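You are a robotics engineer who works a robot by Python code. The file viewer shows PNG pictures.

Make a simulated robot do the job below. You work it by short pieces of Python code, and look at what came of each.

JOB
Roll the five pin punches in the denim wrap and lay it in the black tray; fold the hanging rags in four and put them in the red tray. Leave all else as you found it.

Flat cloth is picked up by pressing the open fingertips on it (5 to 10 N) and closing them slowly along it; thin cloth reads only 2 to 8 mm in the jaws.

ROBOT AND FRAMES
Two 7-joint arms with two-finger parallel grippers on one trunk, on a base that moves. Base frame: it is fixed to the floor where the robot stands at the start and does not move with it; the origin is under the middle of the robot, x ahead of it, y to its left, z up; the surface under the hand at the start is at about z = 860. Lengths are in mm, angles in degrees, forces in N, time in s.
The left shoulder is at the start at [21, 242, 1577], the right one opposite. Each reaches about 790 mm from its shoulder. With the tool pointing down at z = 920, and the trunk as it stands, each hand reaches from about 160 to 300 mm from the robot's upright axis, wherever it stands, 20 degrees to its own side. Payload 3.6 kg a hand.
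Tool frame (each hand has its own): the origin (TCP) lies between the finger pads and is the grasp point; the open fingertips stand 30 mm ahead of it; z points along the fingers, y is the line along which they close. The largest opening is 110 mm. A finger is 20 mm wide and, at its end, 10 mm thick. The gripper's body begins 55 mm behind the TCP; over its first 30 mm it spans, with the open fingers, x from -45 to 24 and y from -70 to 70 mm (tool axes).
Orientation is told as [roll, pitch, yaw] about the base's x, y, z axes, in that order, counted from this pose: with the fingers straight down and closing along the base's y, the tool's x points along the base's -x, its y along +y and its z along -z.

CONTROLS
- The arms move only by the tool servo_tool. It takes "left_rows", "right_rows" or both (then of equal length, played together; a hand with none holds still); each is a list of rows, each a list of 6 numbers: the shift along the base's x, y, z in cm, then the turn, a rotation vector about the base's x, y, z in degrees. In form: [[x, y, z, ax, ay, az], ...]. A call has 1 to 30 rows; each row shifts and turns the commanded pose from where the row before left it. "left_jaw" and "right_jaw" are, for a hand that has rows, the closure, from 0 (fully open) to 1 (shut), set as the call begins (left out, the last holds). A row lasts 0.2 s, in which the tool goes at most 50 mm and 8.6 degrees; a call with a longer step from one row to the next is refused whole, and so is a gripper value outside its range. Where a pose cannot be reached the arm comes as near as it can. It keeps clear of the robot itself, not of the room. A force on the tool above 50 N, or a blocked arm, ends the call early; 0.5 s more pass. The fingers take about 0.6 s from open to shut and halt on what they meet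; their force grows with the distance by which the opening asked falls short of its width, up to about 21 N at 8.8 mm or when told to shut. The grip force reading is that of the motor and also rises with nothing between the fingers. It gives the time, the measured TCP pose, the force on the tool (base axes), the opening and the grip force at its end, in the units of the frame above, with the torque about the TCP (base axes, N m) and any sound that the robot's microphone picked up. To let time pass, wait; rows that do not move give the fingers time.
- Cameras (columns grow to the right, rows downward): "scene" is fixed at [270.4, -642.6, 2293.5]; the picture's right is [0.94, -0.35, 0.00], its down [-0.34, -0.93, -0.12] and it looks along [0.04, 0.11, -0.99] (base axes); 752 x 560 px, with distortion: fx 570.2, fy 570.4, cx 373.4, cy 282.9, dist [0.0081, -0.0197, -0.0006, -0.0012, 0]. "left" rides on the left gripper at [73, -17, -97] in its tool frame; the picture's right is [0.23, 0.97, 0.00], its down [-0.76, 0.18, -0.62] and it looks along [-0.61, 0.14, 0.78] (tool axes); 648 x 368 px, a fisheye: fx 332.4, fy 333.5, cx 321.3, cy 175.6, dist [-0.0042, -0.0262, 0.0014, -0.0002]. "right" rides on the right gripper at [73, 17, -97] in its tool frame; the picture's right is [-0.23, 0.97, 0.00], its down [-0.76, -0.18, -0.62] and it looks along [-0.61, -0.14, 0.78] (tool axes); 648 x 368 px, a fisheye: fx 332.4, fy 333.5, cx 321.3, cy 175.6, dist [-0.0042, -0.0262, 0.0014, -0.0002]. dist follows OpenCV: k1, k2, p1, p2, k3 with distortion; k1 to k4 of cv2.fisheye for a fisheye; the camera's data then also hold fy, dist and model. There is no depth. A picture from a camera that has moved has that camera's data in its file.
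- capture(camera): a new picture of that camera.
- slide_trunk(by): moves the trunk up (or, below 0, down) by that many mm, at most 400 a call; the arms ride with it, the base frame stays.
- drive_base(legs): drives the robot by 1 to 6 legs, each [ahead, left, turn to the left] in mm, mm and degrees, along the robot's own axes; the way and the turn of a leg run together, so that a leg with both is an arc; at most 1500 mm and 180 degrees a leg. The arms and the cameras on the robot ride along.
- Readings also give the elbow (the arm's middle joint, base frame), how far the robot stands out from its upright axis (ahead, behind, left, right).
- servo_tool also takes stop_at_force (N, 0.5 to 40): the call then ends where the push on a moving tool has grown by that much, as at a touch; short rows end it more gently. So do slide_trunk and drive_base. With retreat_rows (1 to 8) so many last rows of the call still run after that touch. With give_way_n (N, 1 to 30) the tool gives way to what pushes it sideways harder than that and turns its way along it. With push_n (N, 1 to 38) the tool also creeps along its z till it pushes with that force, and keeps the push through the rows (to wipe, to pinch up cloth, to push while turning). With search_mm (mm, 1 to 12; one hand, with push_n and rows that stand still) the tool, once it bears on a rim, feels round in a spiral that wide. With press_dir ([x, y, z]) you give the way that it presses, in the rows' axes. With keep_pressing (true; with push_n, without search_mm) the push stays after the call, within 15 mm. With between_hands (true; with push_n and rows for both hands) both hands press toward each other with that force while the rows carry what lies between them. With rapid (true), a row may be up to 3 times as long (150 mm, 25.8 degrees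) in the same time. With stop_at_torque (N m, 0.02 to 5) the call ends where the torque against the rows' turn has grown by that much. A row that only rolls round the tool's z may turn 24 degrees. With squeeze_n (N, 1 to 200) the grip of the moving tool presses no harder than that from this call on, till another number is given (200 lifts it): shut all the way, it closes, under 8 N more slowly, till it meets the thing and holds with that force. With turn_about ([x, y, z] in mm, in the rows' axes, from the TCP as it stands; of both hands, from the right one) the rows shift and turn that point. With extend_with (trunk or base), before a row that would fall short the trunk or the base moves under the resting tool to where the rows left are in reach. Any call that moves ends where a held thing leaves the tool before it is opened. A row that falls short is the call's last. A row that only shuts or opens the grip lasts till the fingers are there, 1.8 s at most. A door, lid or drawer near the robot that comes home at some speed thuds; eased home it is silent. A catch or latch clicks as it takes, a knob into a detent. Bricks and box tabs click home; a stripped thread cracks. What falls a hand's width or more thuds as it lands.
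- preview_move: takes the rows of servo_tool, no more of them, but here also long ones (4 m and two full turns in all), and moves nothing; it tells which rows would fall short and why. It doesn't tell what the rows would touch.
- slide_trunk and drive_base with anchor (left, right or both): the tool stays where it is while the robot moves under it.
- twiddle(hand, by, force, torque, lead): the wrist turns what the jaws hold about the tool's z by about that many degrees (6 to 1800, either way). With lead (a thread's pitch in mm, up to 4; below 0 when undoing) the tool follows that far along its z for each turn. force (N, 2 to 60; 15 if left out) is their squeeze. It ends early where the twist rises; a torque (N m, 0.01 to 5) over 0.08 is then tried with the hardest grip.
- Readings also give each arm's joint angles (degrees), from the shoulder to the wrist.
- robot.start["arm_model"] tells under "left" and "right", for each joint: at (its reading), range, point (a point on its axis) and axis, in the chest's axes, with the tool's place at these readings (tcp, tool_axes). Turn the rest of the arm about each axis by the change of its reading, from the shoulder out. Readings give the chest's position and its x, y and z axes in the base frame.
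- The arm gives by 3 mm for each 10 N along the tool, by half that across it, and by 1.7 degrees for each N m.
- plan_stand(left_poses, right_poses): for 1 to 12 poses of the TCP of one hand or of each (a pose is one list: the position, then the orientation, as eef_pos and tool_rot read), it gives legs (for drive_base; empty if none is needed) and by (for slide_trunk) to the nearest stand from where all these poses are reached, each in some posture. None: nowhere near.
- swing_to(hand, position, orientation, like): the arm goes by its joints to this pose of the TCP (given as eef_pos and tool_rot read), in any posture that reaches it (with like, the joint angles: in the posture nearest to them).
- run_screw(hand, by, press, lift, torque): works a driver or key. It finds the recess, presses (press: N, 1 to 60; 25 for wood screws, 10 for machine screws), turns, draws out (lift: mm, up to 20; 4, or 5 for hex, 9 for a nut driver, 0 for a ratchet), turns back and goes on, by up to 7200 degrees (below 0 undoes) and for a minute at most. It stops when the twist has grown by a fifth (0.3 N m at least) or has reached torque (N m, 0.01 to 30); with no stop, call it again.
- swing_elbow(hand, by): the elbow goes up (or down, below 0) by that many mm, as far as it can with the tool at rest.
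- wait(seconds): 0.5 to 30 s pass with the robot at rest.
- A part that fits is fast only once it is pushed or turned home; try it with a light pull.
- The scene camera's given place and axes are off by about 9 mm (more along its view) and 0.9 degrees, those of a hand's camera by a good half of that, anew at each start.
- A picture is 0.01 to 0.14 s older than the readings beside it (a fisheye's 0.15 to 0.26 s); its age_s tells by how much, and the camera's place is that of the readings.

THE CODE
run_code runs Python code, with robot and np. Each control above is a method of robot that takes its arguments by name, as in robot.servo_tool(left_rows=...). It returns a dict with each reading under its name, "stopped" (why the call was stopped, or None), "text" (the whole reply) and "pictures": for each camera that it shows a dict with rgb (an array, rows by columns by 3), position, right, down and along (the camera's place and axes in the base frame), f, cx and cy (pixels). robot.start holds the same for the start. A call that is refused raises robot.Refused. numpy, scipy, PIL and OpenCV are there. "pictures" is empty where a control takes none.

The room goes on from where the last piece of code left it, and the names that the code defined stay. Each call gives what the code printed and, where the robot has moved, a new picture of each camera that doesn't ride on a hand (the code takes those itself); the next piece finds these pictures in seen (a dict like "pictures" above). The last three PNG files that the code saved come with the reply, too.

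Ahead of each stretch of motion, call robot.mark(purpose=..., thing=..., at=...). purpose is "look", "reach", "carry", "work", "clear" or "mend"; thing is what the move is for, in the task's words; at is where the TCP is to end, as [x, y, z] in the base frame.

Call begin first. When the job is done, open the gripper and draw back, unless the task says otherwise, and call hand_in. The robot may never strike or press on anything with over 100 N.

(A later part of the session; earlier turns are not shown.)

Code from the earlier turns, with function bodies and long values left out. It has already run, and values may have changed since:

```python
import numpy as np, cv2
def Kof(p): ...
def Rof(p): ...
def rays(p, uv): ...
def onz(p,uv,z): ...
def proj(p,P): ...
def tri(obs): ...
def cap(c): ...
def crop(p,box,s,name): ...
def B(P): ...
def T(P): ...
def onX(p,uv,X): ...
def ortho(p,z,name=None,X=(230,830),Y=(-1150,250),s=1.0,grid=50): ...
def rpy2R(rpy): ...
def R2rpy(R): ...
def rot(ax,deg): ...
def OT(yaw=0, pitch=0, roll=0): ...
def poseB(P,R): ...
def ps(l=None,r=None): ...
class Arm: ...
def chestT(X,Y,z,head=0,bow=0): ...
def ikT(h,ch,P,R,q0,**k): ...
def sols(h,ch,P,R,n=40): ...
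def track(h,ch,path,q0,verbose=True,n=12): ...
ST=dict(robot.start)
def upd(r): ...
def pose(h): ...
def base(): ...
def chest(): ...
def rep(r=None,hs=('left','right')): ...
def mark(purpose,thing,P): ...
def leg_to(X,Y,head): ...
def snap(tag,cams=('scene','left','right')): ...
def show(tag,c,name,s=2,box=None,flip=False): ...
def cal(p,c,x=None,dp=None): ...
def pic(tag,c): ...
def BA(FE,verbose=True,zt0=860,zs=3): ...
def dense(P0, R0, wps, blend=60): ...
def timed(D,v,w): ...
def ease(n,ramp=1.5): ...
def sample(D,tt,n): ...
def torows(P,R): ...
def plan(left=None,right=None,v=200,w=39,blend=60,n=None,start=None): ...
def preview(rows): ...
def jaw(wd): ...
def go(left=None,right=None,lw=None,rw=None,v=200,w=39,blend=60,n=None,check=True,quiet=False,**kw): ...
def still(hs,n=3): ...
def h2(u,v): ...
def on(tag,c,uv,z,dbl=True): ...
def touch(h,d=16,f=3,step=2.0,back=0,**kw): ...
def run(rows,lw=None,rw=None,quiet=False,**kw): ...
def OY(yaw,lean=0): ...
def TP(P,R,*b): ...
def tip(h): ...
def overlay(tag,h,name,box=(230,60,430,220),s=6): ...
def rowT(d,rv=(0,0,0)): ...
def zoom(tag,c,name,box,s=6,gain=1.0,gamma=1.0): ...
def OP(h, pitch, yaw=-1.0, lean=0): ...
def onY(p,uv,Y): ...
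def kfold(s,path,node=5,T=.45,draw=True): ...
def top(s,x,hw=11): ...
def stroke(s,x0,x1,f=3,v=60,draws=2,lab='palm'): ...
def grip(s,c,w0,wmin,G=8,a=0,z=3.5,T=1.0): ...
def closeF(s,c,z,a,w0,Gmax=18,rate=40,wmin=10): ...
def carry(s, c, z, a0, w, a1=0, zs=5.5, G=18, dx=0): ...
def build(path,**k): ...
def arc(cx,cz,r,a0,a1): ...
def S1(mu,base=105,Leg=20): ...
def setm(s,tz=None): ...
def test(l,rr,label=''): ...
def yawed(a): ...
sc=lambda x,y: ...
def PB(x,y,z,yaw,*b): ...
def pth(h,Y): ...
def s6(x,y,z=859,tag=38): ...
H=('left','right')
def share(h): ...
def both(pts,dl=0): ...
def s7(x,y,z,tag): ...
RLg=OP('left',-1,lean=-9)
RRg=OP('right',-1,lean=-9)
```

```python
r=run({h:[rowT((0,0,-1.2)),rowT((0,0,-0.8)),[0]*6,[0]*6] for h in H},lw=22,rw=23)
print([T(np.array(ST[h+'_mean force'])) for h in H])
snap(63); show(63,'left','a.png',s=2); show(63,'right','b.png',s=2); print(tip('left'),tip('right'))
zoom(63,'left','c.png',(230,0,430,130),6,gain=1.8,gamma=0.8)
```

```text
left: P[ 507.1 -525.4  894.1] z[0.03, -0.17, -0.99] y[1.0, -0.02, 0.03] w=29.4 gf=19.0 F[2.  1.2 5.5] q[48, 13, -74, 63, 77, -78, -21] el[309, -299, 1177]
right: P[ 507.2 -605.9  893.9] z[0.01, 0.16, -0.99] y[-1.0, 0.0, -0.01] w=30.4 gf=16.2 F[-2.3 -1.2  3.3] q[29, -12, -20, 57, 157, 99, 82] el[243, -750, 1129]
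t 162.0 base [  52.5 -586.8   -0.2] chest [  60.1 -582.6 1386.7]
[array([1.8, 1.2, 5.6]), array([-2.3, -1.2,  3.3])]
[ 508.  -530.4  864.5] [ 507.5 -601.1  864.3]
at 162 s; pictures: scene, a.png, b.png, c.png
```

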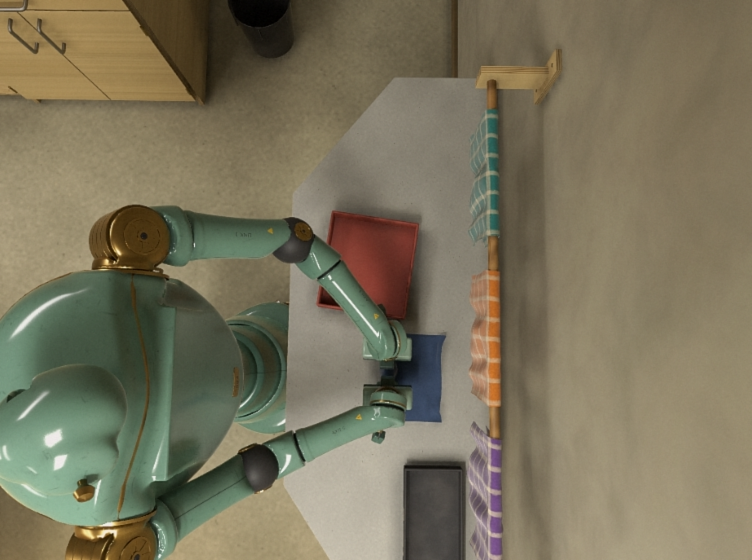

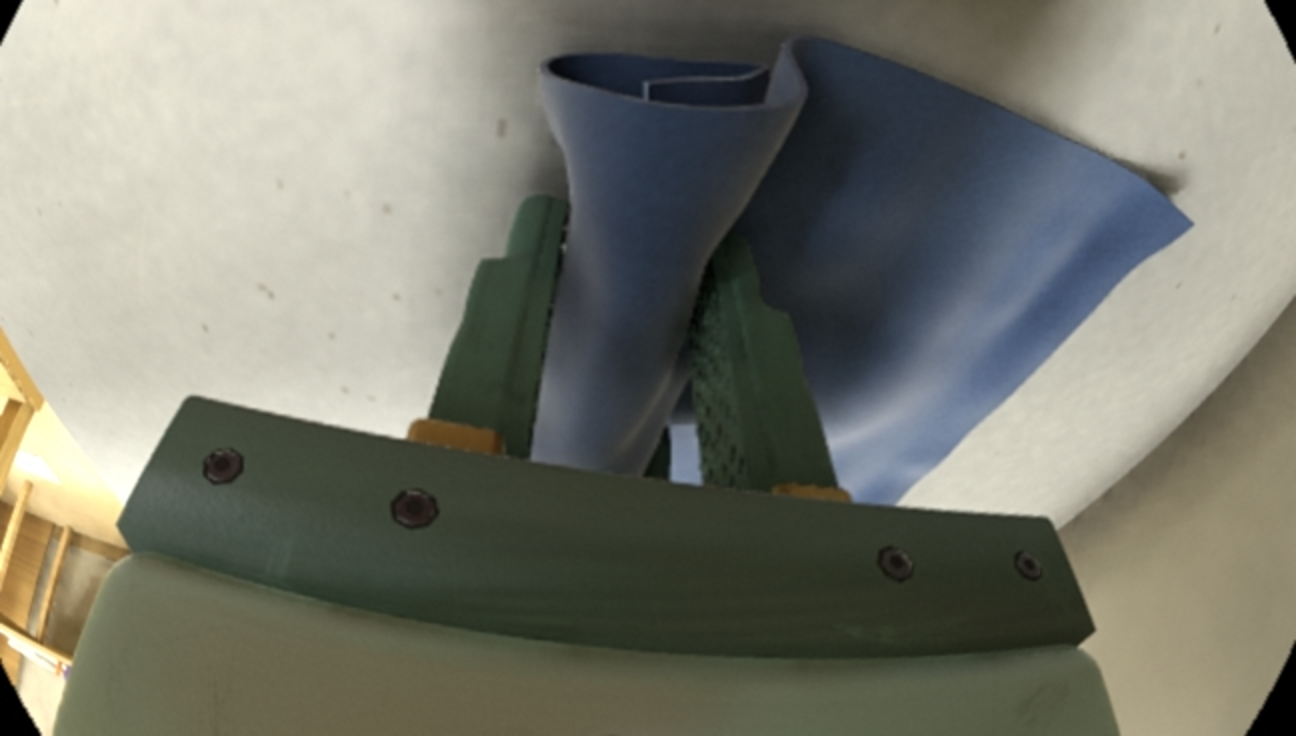

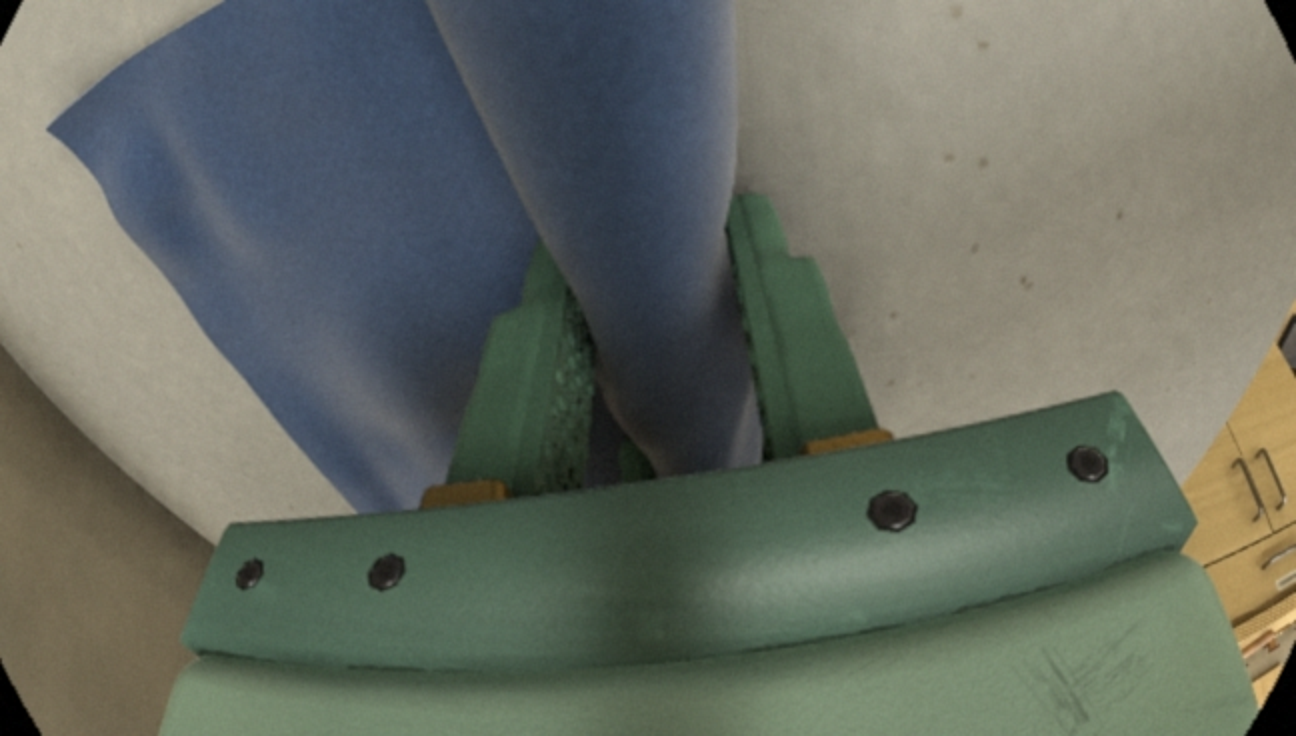

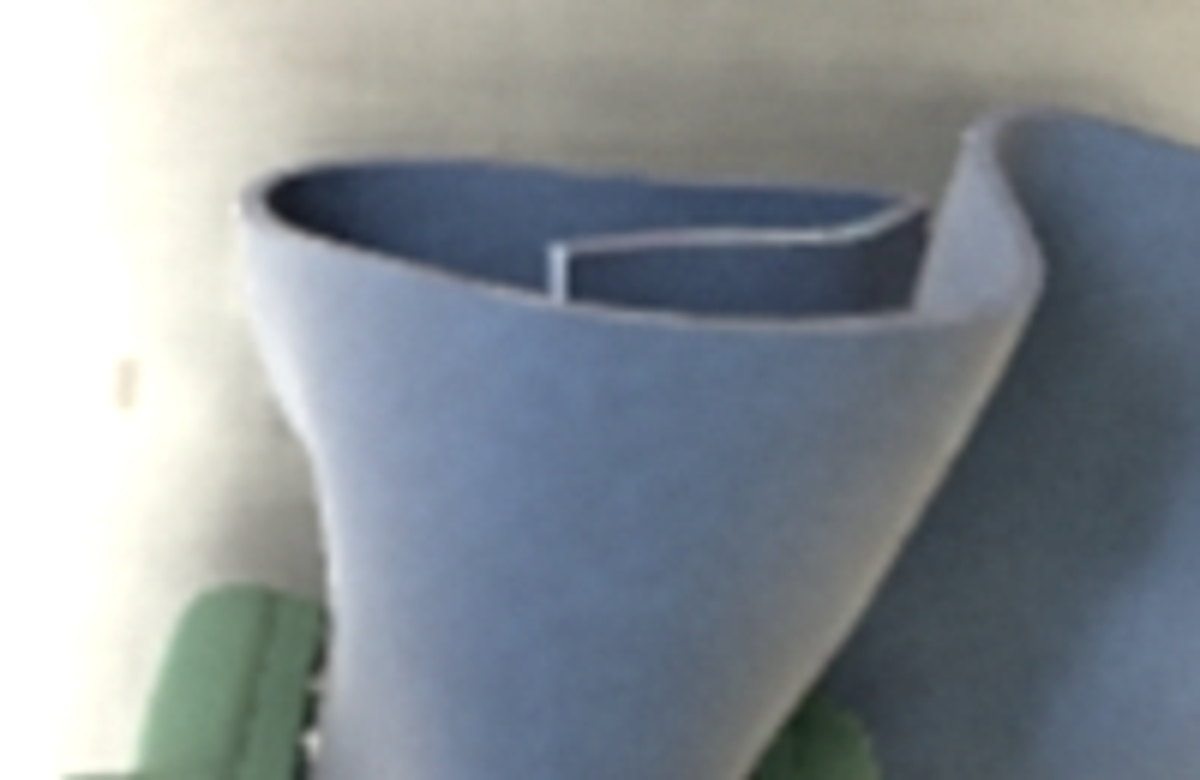

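```python
mark('work','roll: lift the bundle to carry it over its own tail',(499,-566,918))
r=run({h:[rowT((0,0,1.5)),rowT((0,0,2)),rowT((-0.5,0,2.5)),rowT((-0.7,0,3)),rowT((-1,0,3.5)),rowT((-1.5,0,4)),rowT((-2,0,4.5)),rowT((-2,0,4)),[0]*6,[0]*6] for h in H})
print([T(np.array(ST[h+'_mean force'])) for h in H])
snap(64); show(64,'left','a.png',s=2); show(64,'right','b.png',s=2); print(tip('left'),tip('right'))
zoom(64,'left','c.png',(230,0,430,130),6,gain=1.8,gamma=0.8)
```

```text
left: P[ 499.4 -524.9  916.4] z[0.02, -0.16, -0.99] y[1.0, -0.01, 0.02] w=23.8 gf=3.6 F[ 2.1  0.1 -1.6] q[48, 15, -74, 70, 79, -83, -15] el[310, -285, 1181]
right: P[ 499.  -606.2  915.1] z[0.01, 0.16, -0.99] y[-1.0, 0.0, -0.01] w=28.1 gf=11.6 F[-2.4  0.4 -3.9] q[27, -10, -22, 65, 155, 107, 81] el[235, -756, 1122]
t 164.3 base [  52.5 -586.8   -0.2] chest [  61.3 -582.5 1386.5]
[array([ 2.5, -0.1, -1.6]), array([-2.8,  0.4, -3.8])]
[ 500.  -529.8  886.8] [ 499.2 -601.4  885.5]
at 164 s; pictures: scene, a.png, b.png, c.png
```

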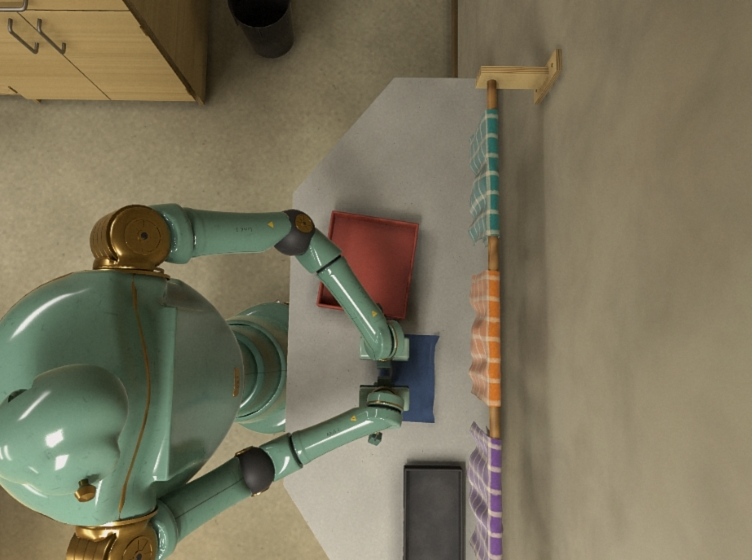

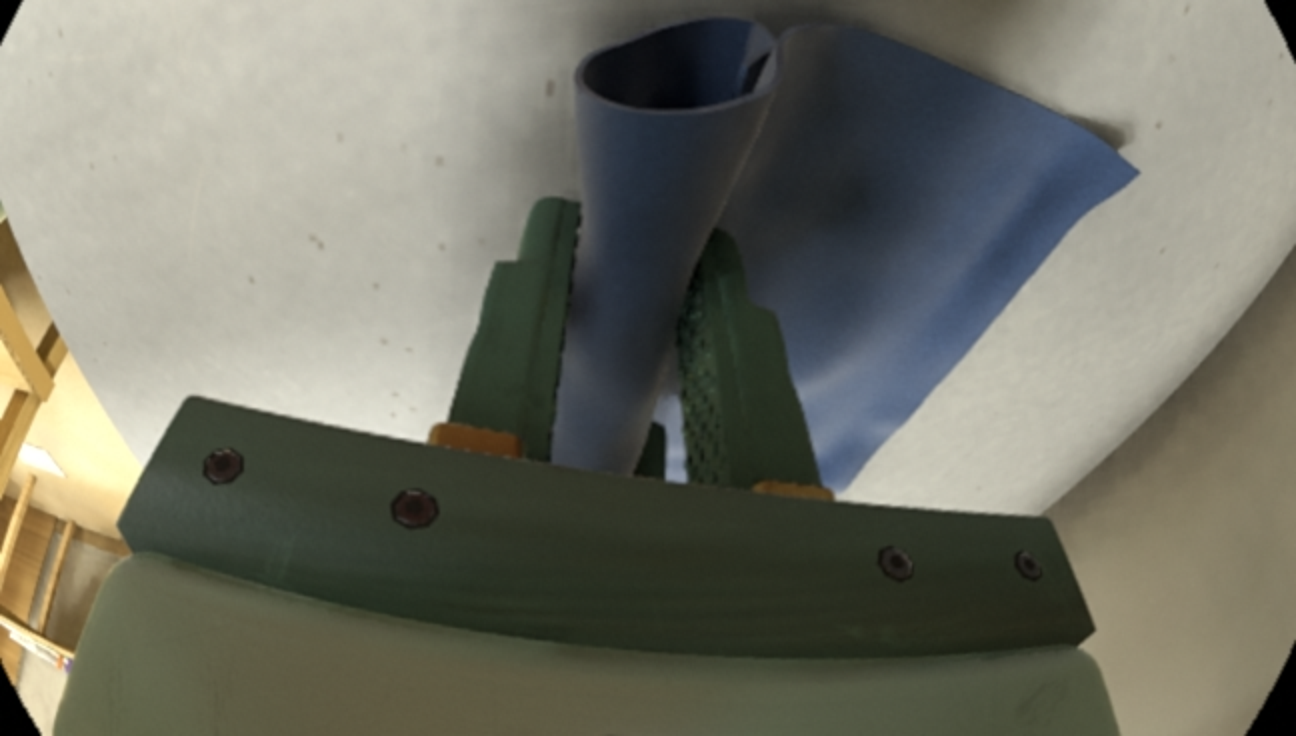

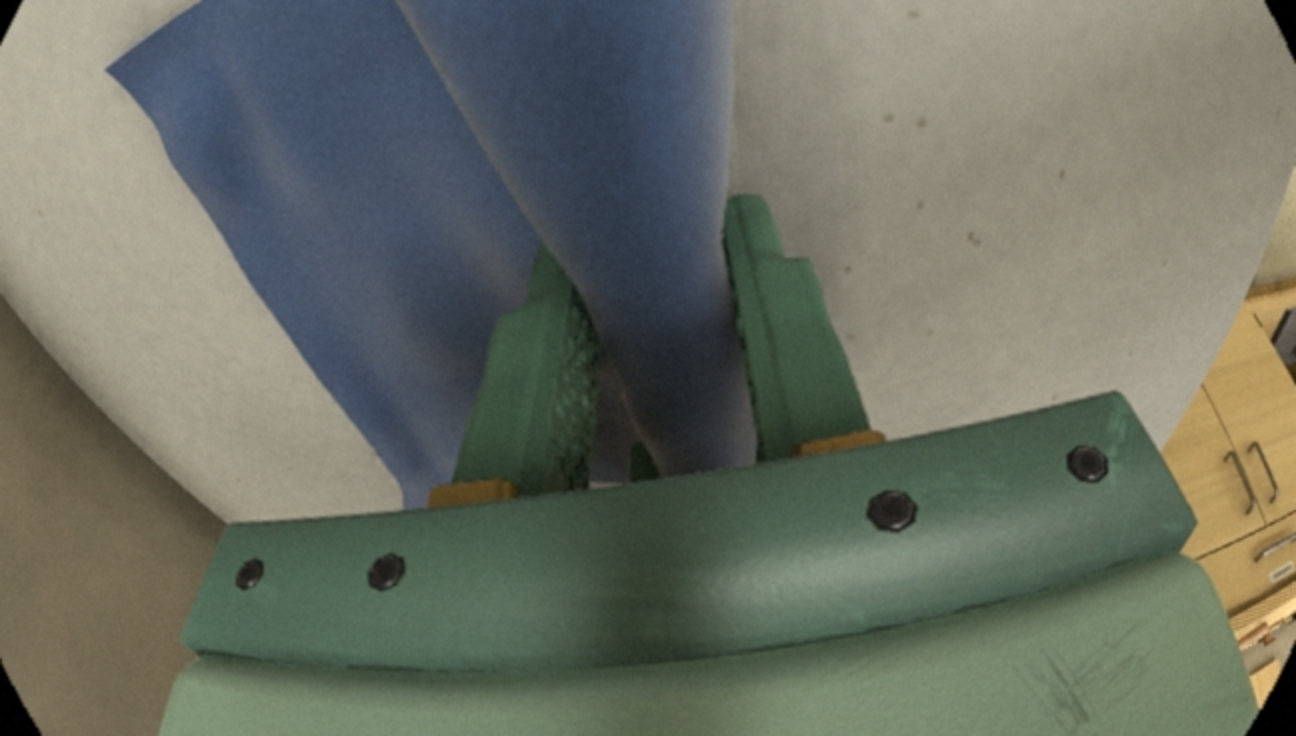

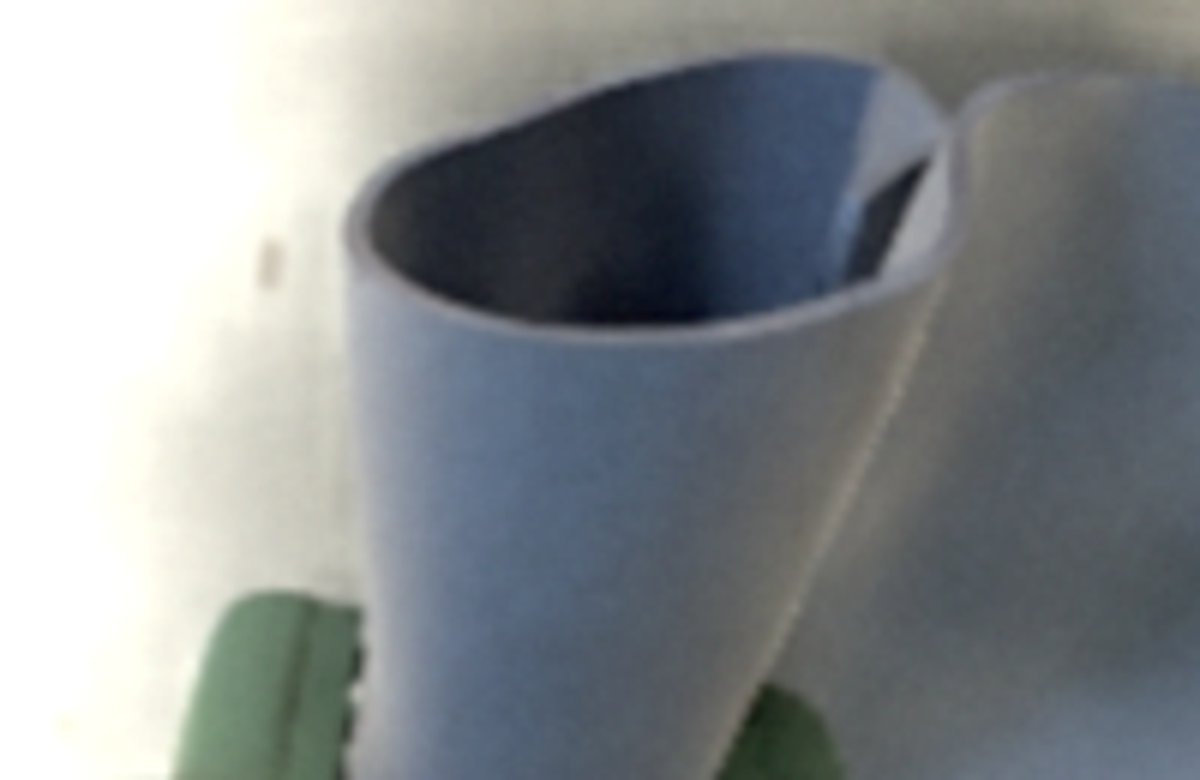

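```python
def zz(x,y): return (230+x/6-0.5,y/6-0.5)
for tag,pts in ((64,[(790,55),(560,110),(355,225),(600,335),(900,290),(960,200),(940,130),(850,200),(880,70),(960,105),(1050,75)]),(63,[(470,165),(250,200),(600,315),(950,320),(1040,280),(975,125),(915,205),(830,240),(555,247)])):
    for Y in (-478,-483):
        print(tag,Y,[np.round(onY(pic(tag,'left'),zz(*p),Y),0).ravel()[[0,2]].tolist() for p in pts])
print(T(np.array(pic(64,'left')['position'])))
zoom(64,'left','c.png',(270,0,410,80),9,gain=2.5,gamma=0.7)
```

```text
64 -478 [[508.0, 883.0], [493.0, 902.0], [484.0, 921.0], [495.0, 927.0], [510.0, 916.0], [516.0, 901.0], [516.0, 890.0], [509.0, 906.0], [514.0, 882.0], [519.0, 885.0], [528.0, 872.0]]
64 -483 [[511.0, 868.0], [494.0, 888.0], [484.0, 910.0], [496.0, 918.0], [513.0, 905.0], [520.0, 888.0], [520.0, 876.0], [512.0, 893.0], [518.0, 866.0], [523.0, 869.0], [533.0, 855.0]]
63 -478 [[497.0, 890.0], [487.0, 898.0], [503.0, 904.0], [520.0, 896.0], [526.0, 889.0], [527.0, 867.0], [521.0, 883.0], [515.0, 890.0], [501.0, 898.0]]
63 -483 [[497.0, 878.0], [486.0, 887.0], [504.0, 894.0], [524.0, 886.0], [531.0, 877.0], [531.0, 852.0], [524.0, 870.0], [518.0, 878.0], [502.0, 887.0]]
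[ 485.3 -438.7 1004.1]
at 164 s; pictures: c.png
```

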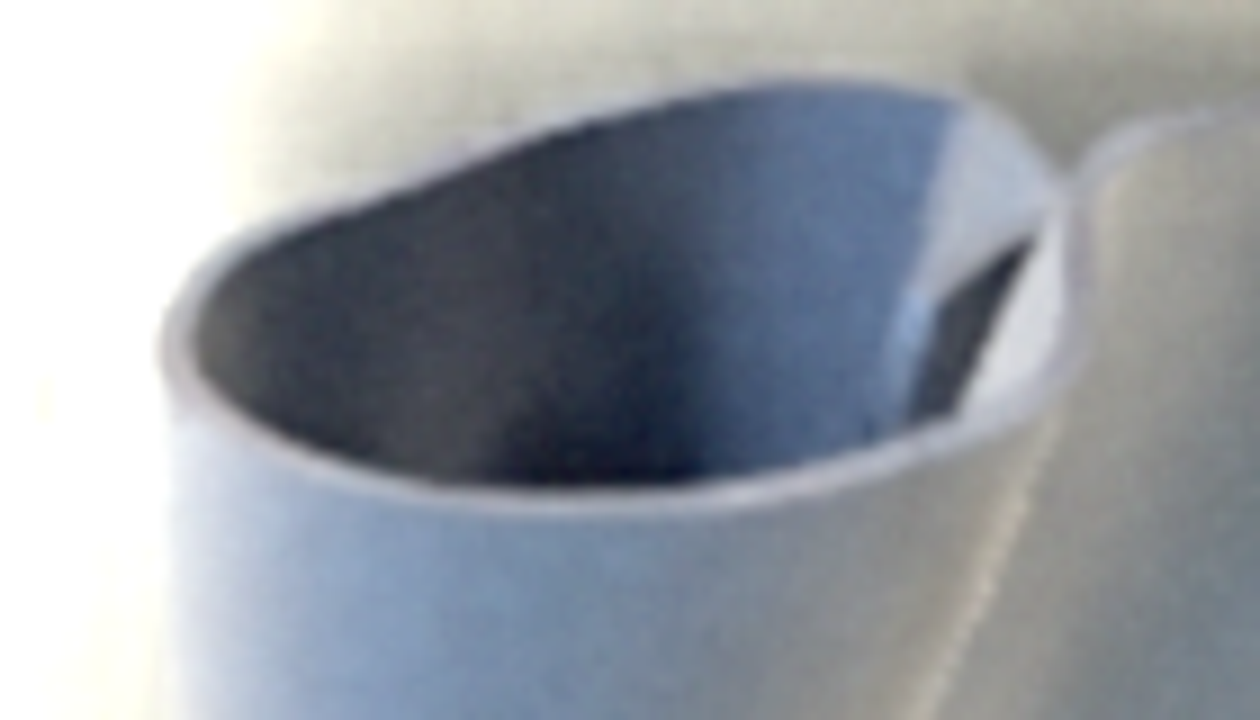

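```python
def pair(pts,dl=(0.5,0,0.5),YL=-529.8,YR=-601.4,lean=-9):
    return dict(left=[TP(np.array((x,YL,z))+dl,OP('left',p_,lean=lean)) for x,z,p_ in pts],right=[TP((x,YR,z),OP('right',p_,lean=lean)) for x,z,p_ in pts])
W=pair([(495,883,-18),(489,881.5,-37),(484,881,-54)])
rows=plan(**W,v=100,w=32,blend=10)
print(len(rows['left']),preview(rows))
mark('work','roll the denim wrap',(460,-566,899))
r=run(rows)
snap(65); show(65,'left','a.png',s=2); show(65,'right','b.png',s=2); print(tip('left'),tip('right'))
zoom(65,'scene','c.png',(330,320,450,430),8,gain=1.7)
```

```text
10 every row is in reach
left: P[ 460.4 -524.9  899. ] z[0.8, -0.17, -0.58] y[0.59, -0.01, 0.81] w=23.8 gf=3.9 F[ 0.  -1.5  0.9] q[27, 23, -81, 90, -11, -65, 21] el[210, -243, 1118]
right: P[ 460.4 -605.5  899.2] z[0.8, 0.14, -0.58] y[-0.58, 0.01, -0.81] w=28.1 gf=11.8 F[-1.1  0.4 -5.3] q[-4, -2, -34, 86, 129, 42, 130] el[77, -795, 1074]
t 166.8 base [  52.5 -586.8   -0.2] chest [  61.3 -582.6 1386.4]
[ 484.3 -530.   881.6] [ 484.5 -601.3  881.8]
at 167 s; pictures: scene, a.png, b.png, c.png
```

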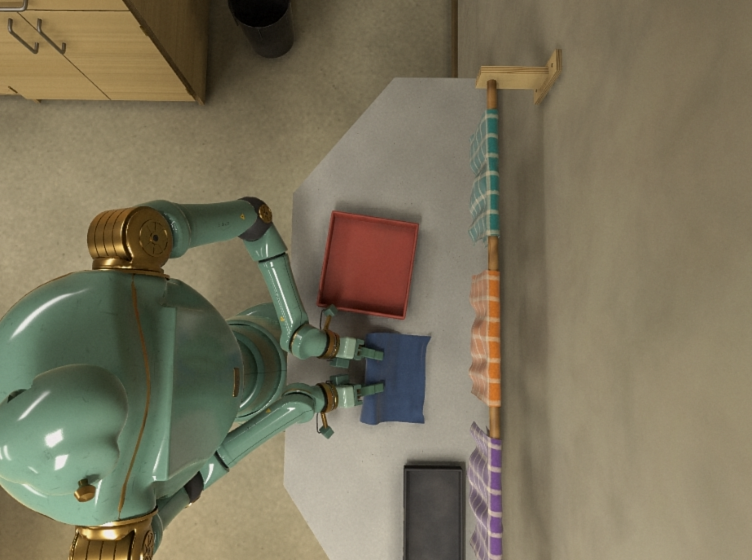

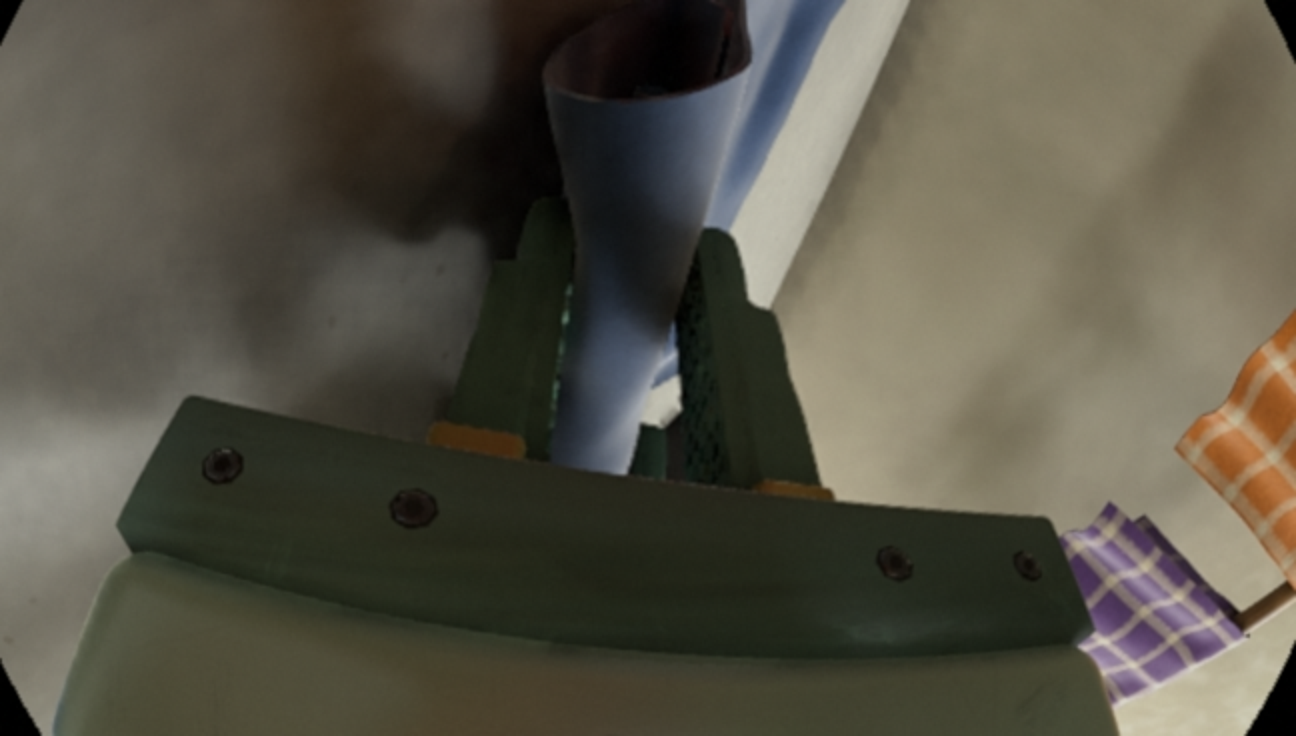

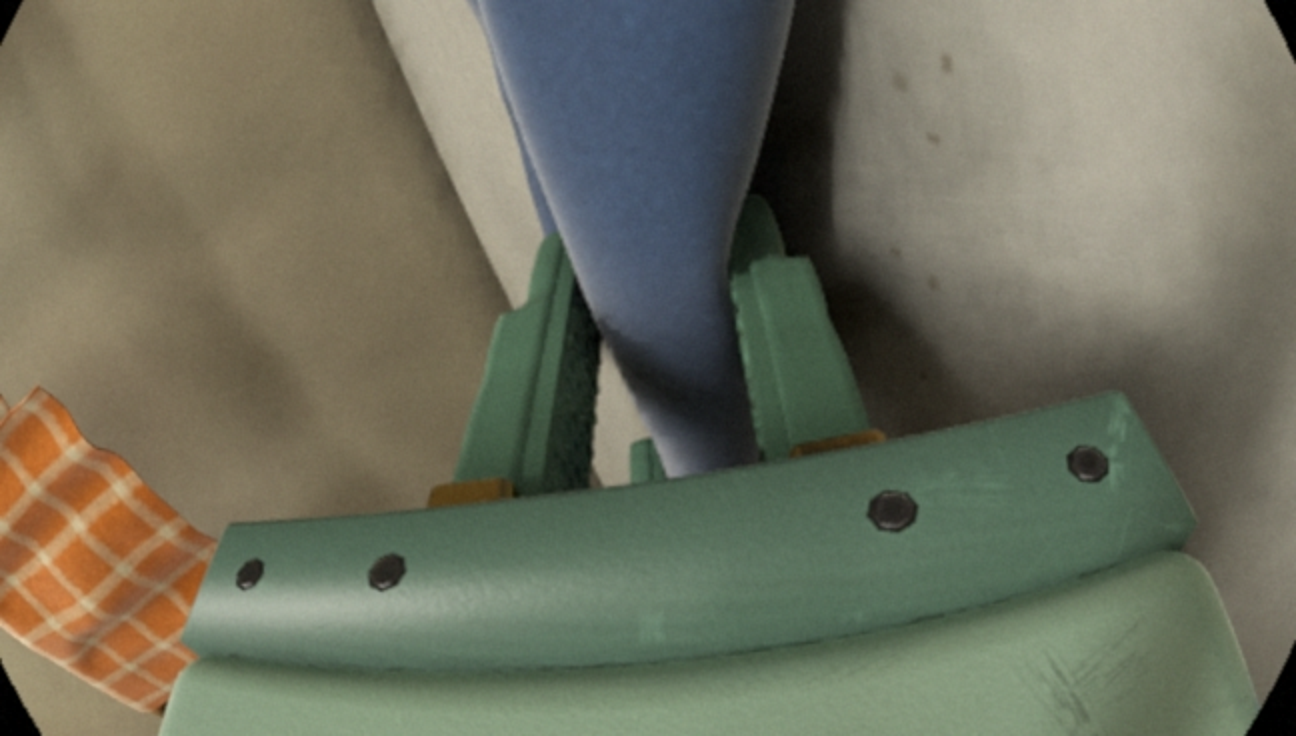

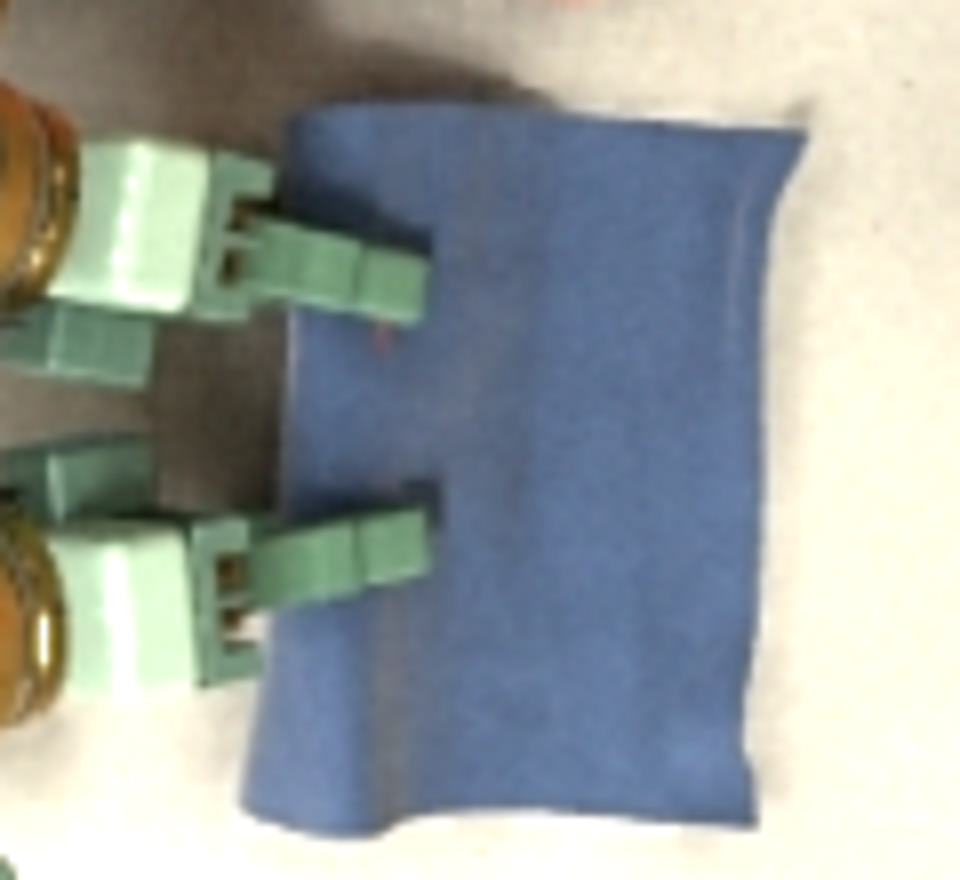

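```python
zoom(65,'left','c.png',(260,0,400,70),9,gain=4,gamma=0.7)
print(T(np.array(pic(65,'left')['position'])))
```

```text
[ 381.3 -438.   942.1]
at 167 s; pictures: c.png
```

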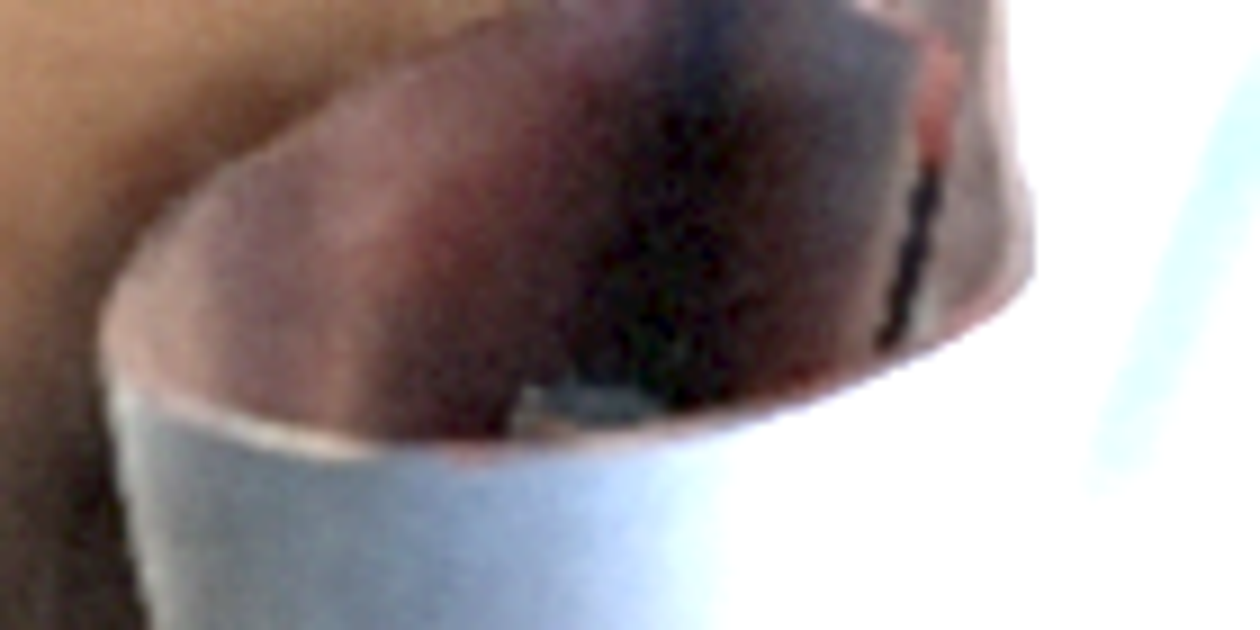

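```python
def s8(x,y,z,tag): return T(onz(pic(tag,'scene'),(330+x/8-0.5,320+y/8-0.5),z)[0])
print('rear',s8(288,350,895,65),s8(290,150,895,65),'tail',s8(765,400,859,65))
RLt=OP('left',-54,lean=-9); RL0=OP('left',-1,lean=-9)
P=tip('left'); zt=RLt[:,2]; yt=RLt[:,1]
mark('reach','roll of punches',(484,-525,893))
r=go(left=[TP(P+4*yt-6*zt,RLt),TP(P+6*yt-30*zt,OP('left',-50,lean=-9))],v=60,lw=35,blend=10)
r=go(left=[TP((468,-531,918),OP('left',-25,lean=-9)),TP((483,-531,905),RL0),TP((483,-531,890),RL0)],v=100,lw=76,blend=20)
snap(66); show(66,'left','a.png',s=2); print(tip('left'),tip('right'))
zoom(66,'left','c.png',(230,0,430,130),6,gain=2.2,gamma=0.8)
```

```text
rear [ 453.1 -546.6  895. ] [ 452.8 -486.2  895. ] tail [ 600.8 -561.2  859. ]
left: P[ 440.6 -520.2  923.2] z[0.76, -0.17, -0.63] y[0.64, -0.01, 0.77] w=35.0 gf=0.1 F[-0.7 -0.6 -0.4] q[27, 27, -81, 100, -2, -72, 18] el[207, -225, 1125]
t 168.1 base [  52.5 -586.8   -0.2] chest [  61.1 -582.4 1386.6]
left: P[ 482.  -526.5  919.2] z[0.01, -0.15, -0.99] y[1.0, -0.02, 0.01] w=76.6 gf=0.0 F[-0.1 -0.  -0.3] q[44, 16, -70, 75, 76, -89, -12] el[296, -283, 1168]
t 170.4 base [  52.5 -586.8   -0.2] chest [  61.  -582.3 1386.6]
[ 482.3 -531.1  889.5] [ 484.6 -601.1  882.1]
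at 170 s; pictures: scene, a.png, c.png
```

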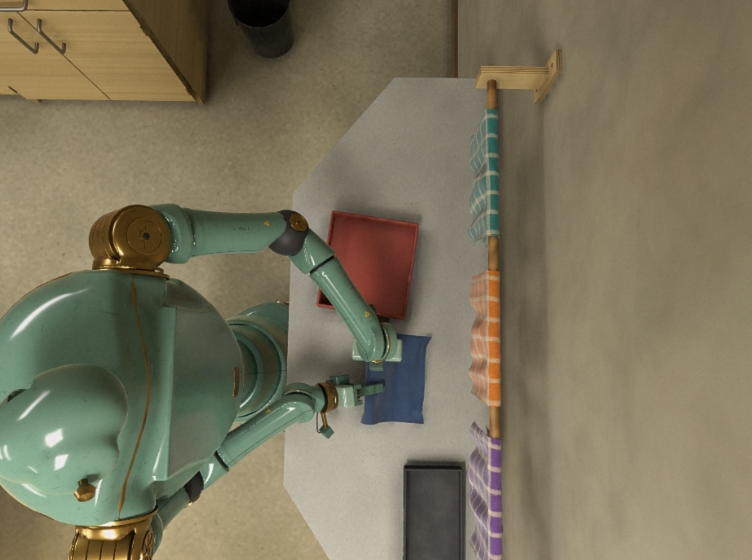

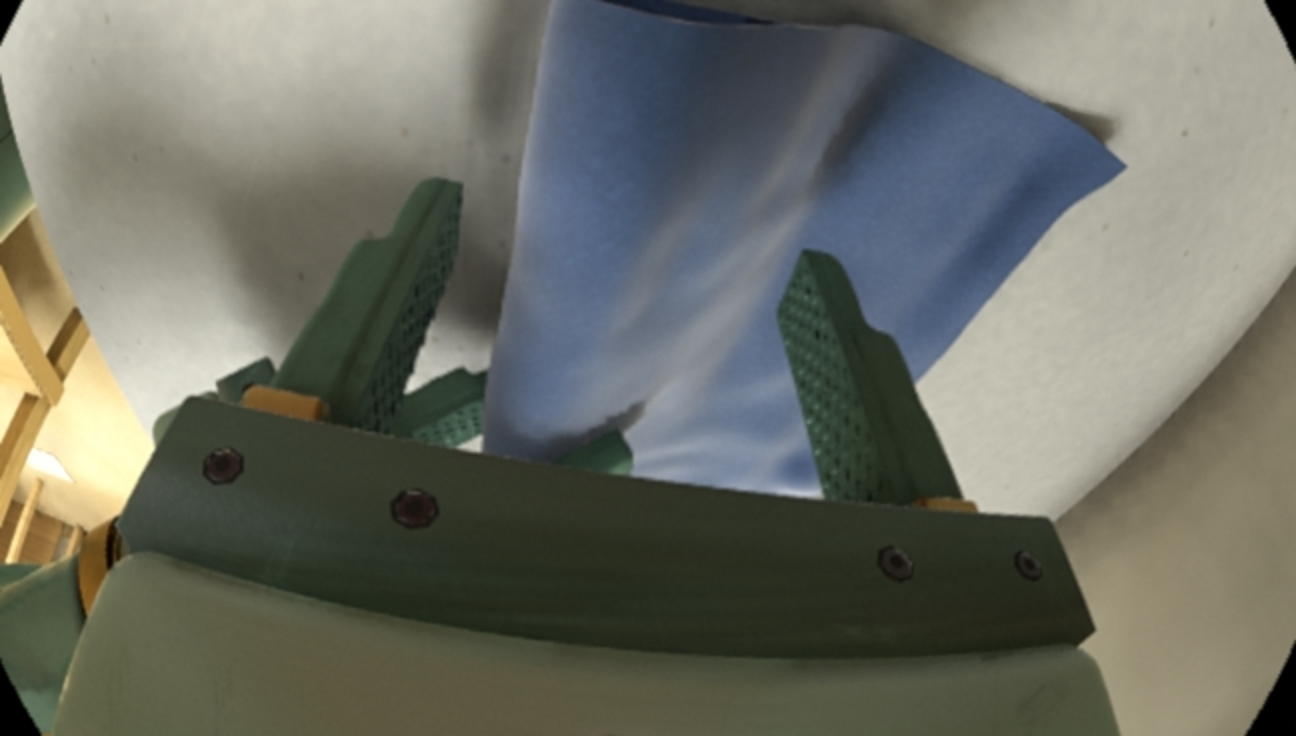

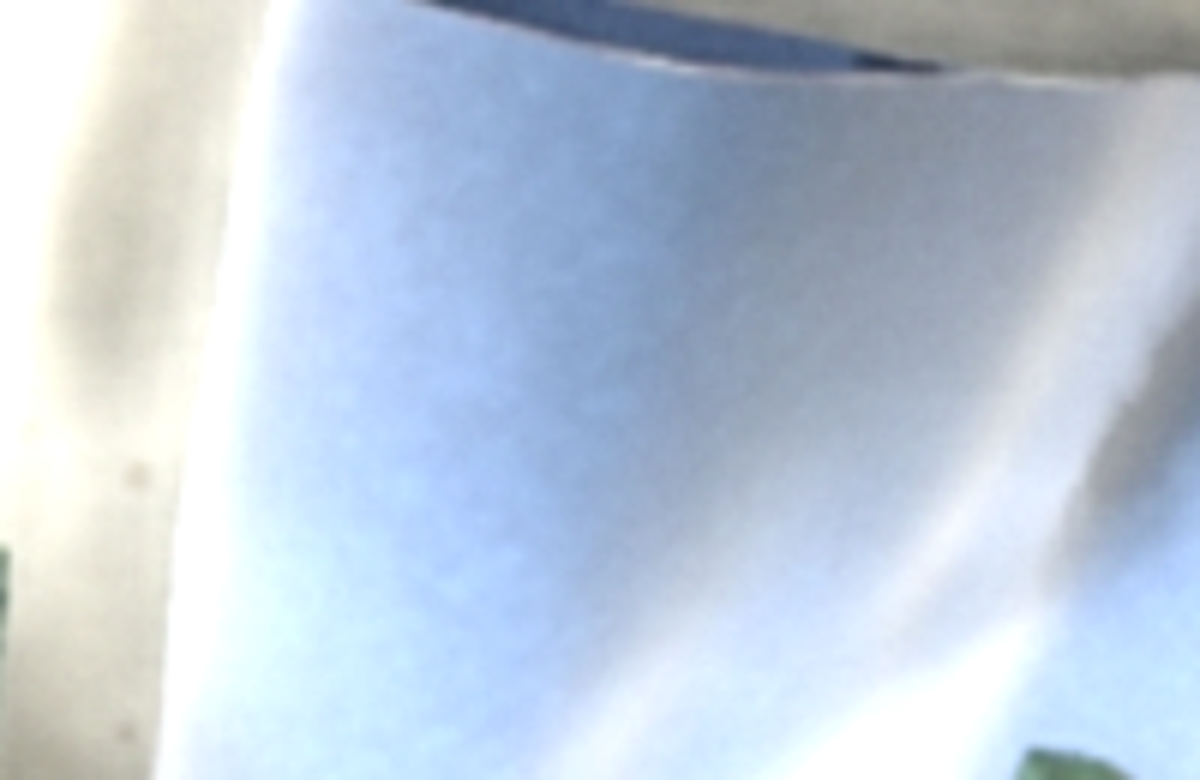

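```python
print(on(66,'left',[(745,20),(772,23)],864),on(66,'left',[(552,5),(520,200),(495,350)],885))
mark('reach','roll of punches',(483,-526,893))
r=run({'left':[rowT((0.3,0,-4))]*6+[rowT((0,0,-2.7)),[0]*6]},lw=70,stop_at_force=3.5)
snap(67); show(67,'left','a.png',s=2); print(tip('left'),tip('right')); rep()
zoom(67,'left','c.png',(230,0,430,130),6,gain=2.2,gamma=0.8)
```

```text
[[ 499.3 -485.7  864. ]
 [ 505.4 -484.8  864. ]] [[ 458.7 -483.8  885. ]
 [ 457.3 -530.8  885. ]
 [ 453.9 -582.9  885. ]]
left: P[ 484.4 -526.5  893. ] z[0.01, -0.15, -0.99] y[1.0, -0.02, 0.02] w=69.6 gf=0.8 F[ 0.4 -0.1  1.1] q[43, 14, -70, 69, 74, -84, -17] el[293, -293, 1161]
t 172.3 base [  52.5 -586.8   -0.2] chest [  61.1 -582.5 1386.6]
[ 484.8 -531.   863.3] [ 484.7 -601.   882. ]
left: P[ 484.4 -526.5  893. ] z[0.01, -0.15, -0.99] y[1.0, -0.02, 0.02] w=69.6 gf=0.8 F[ 0.4 -0.1  1.1] q[43, 14, -70, 69, 74, -84, -17] el[293, -293, 1161]
right: P[ 460.6 -605.2  899.4] z[0.8, 0.14, -0.58] y[-0.59, 0.01, -0.81] w=28.1 gf=11.3 F[ 0.1  0.9 -4. ] q[-4, -2, -34, 86, 129, 42, 130] el[77, -795, 1074]
t 172.3 base [  52.5 -586.8   -0.2] chest [  61.1 -582.5 1386.6]
at 172 s; pictures: scene, a.png, c.png
```

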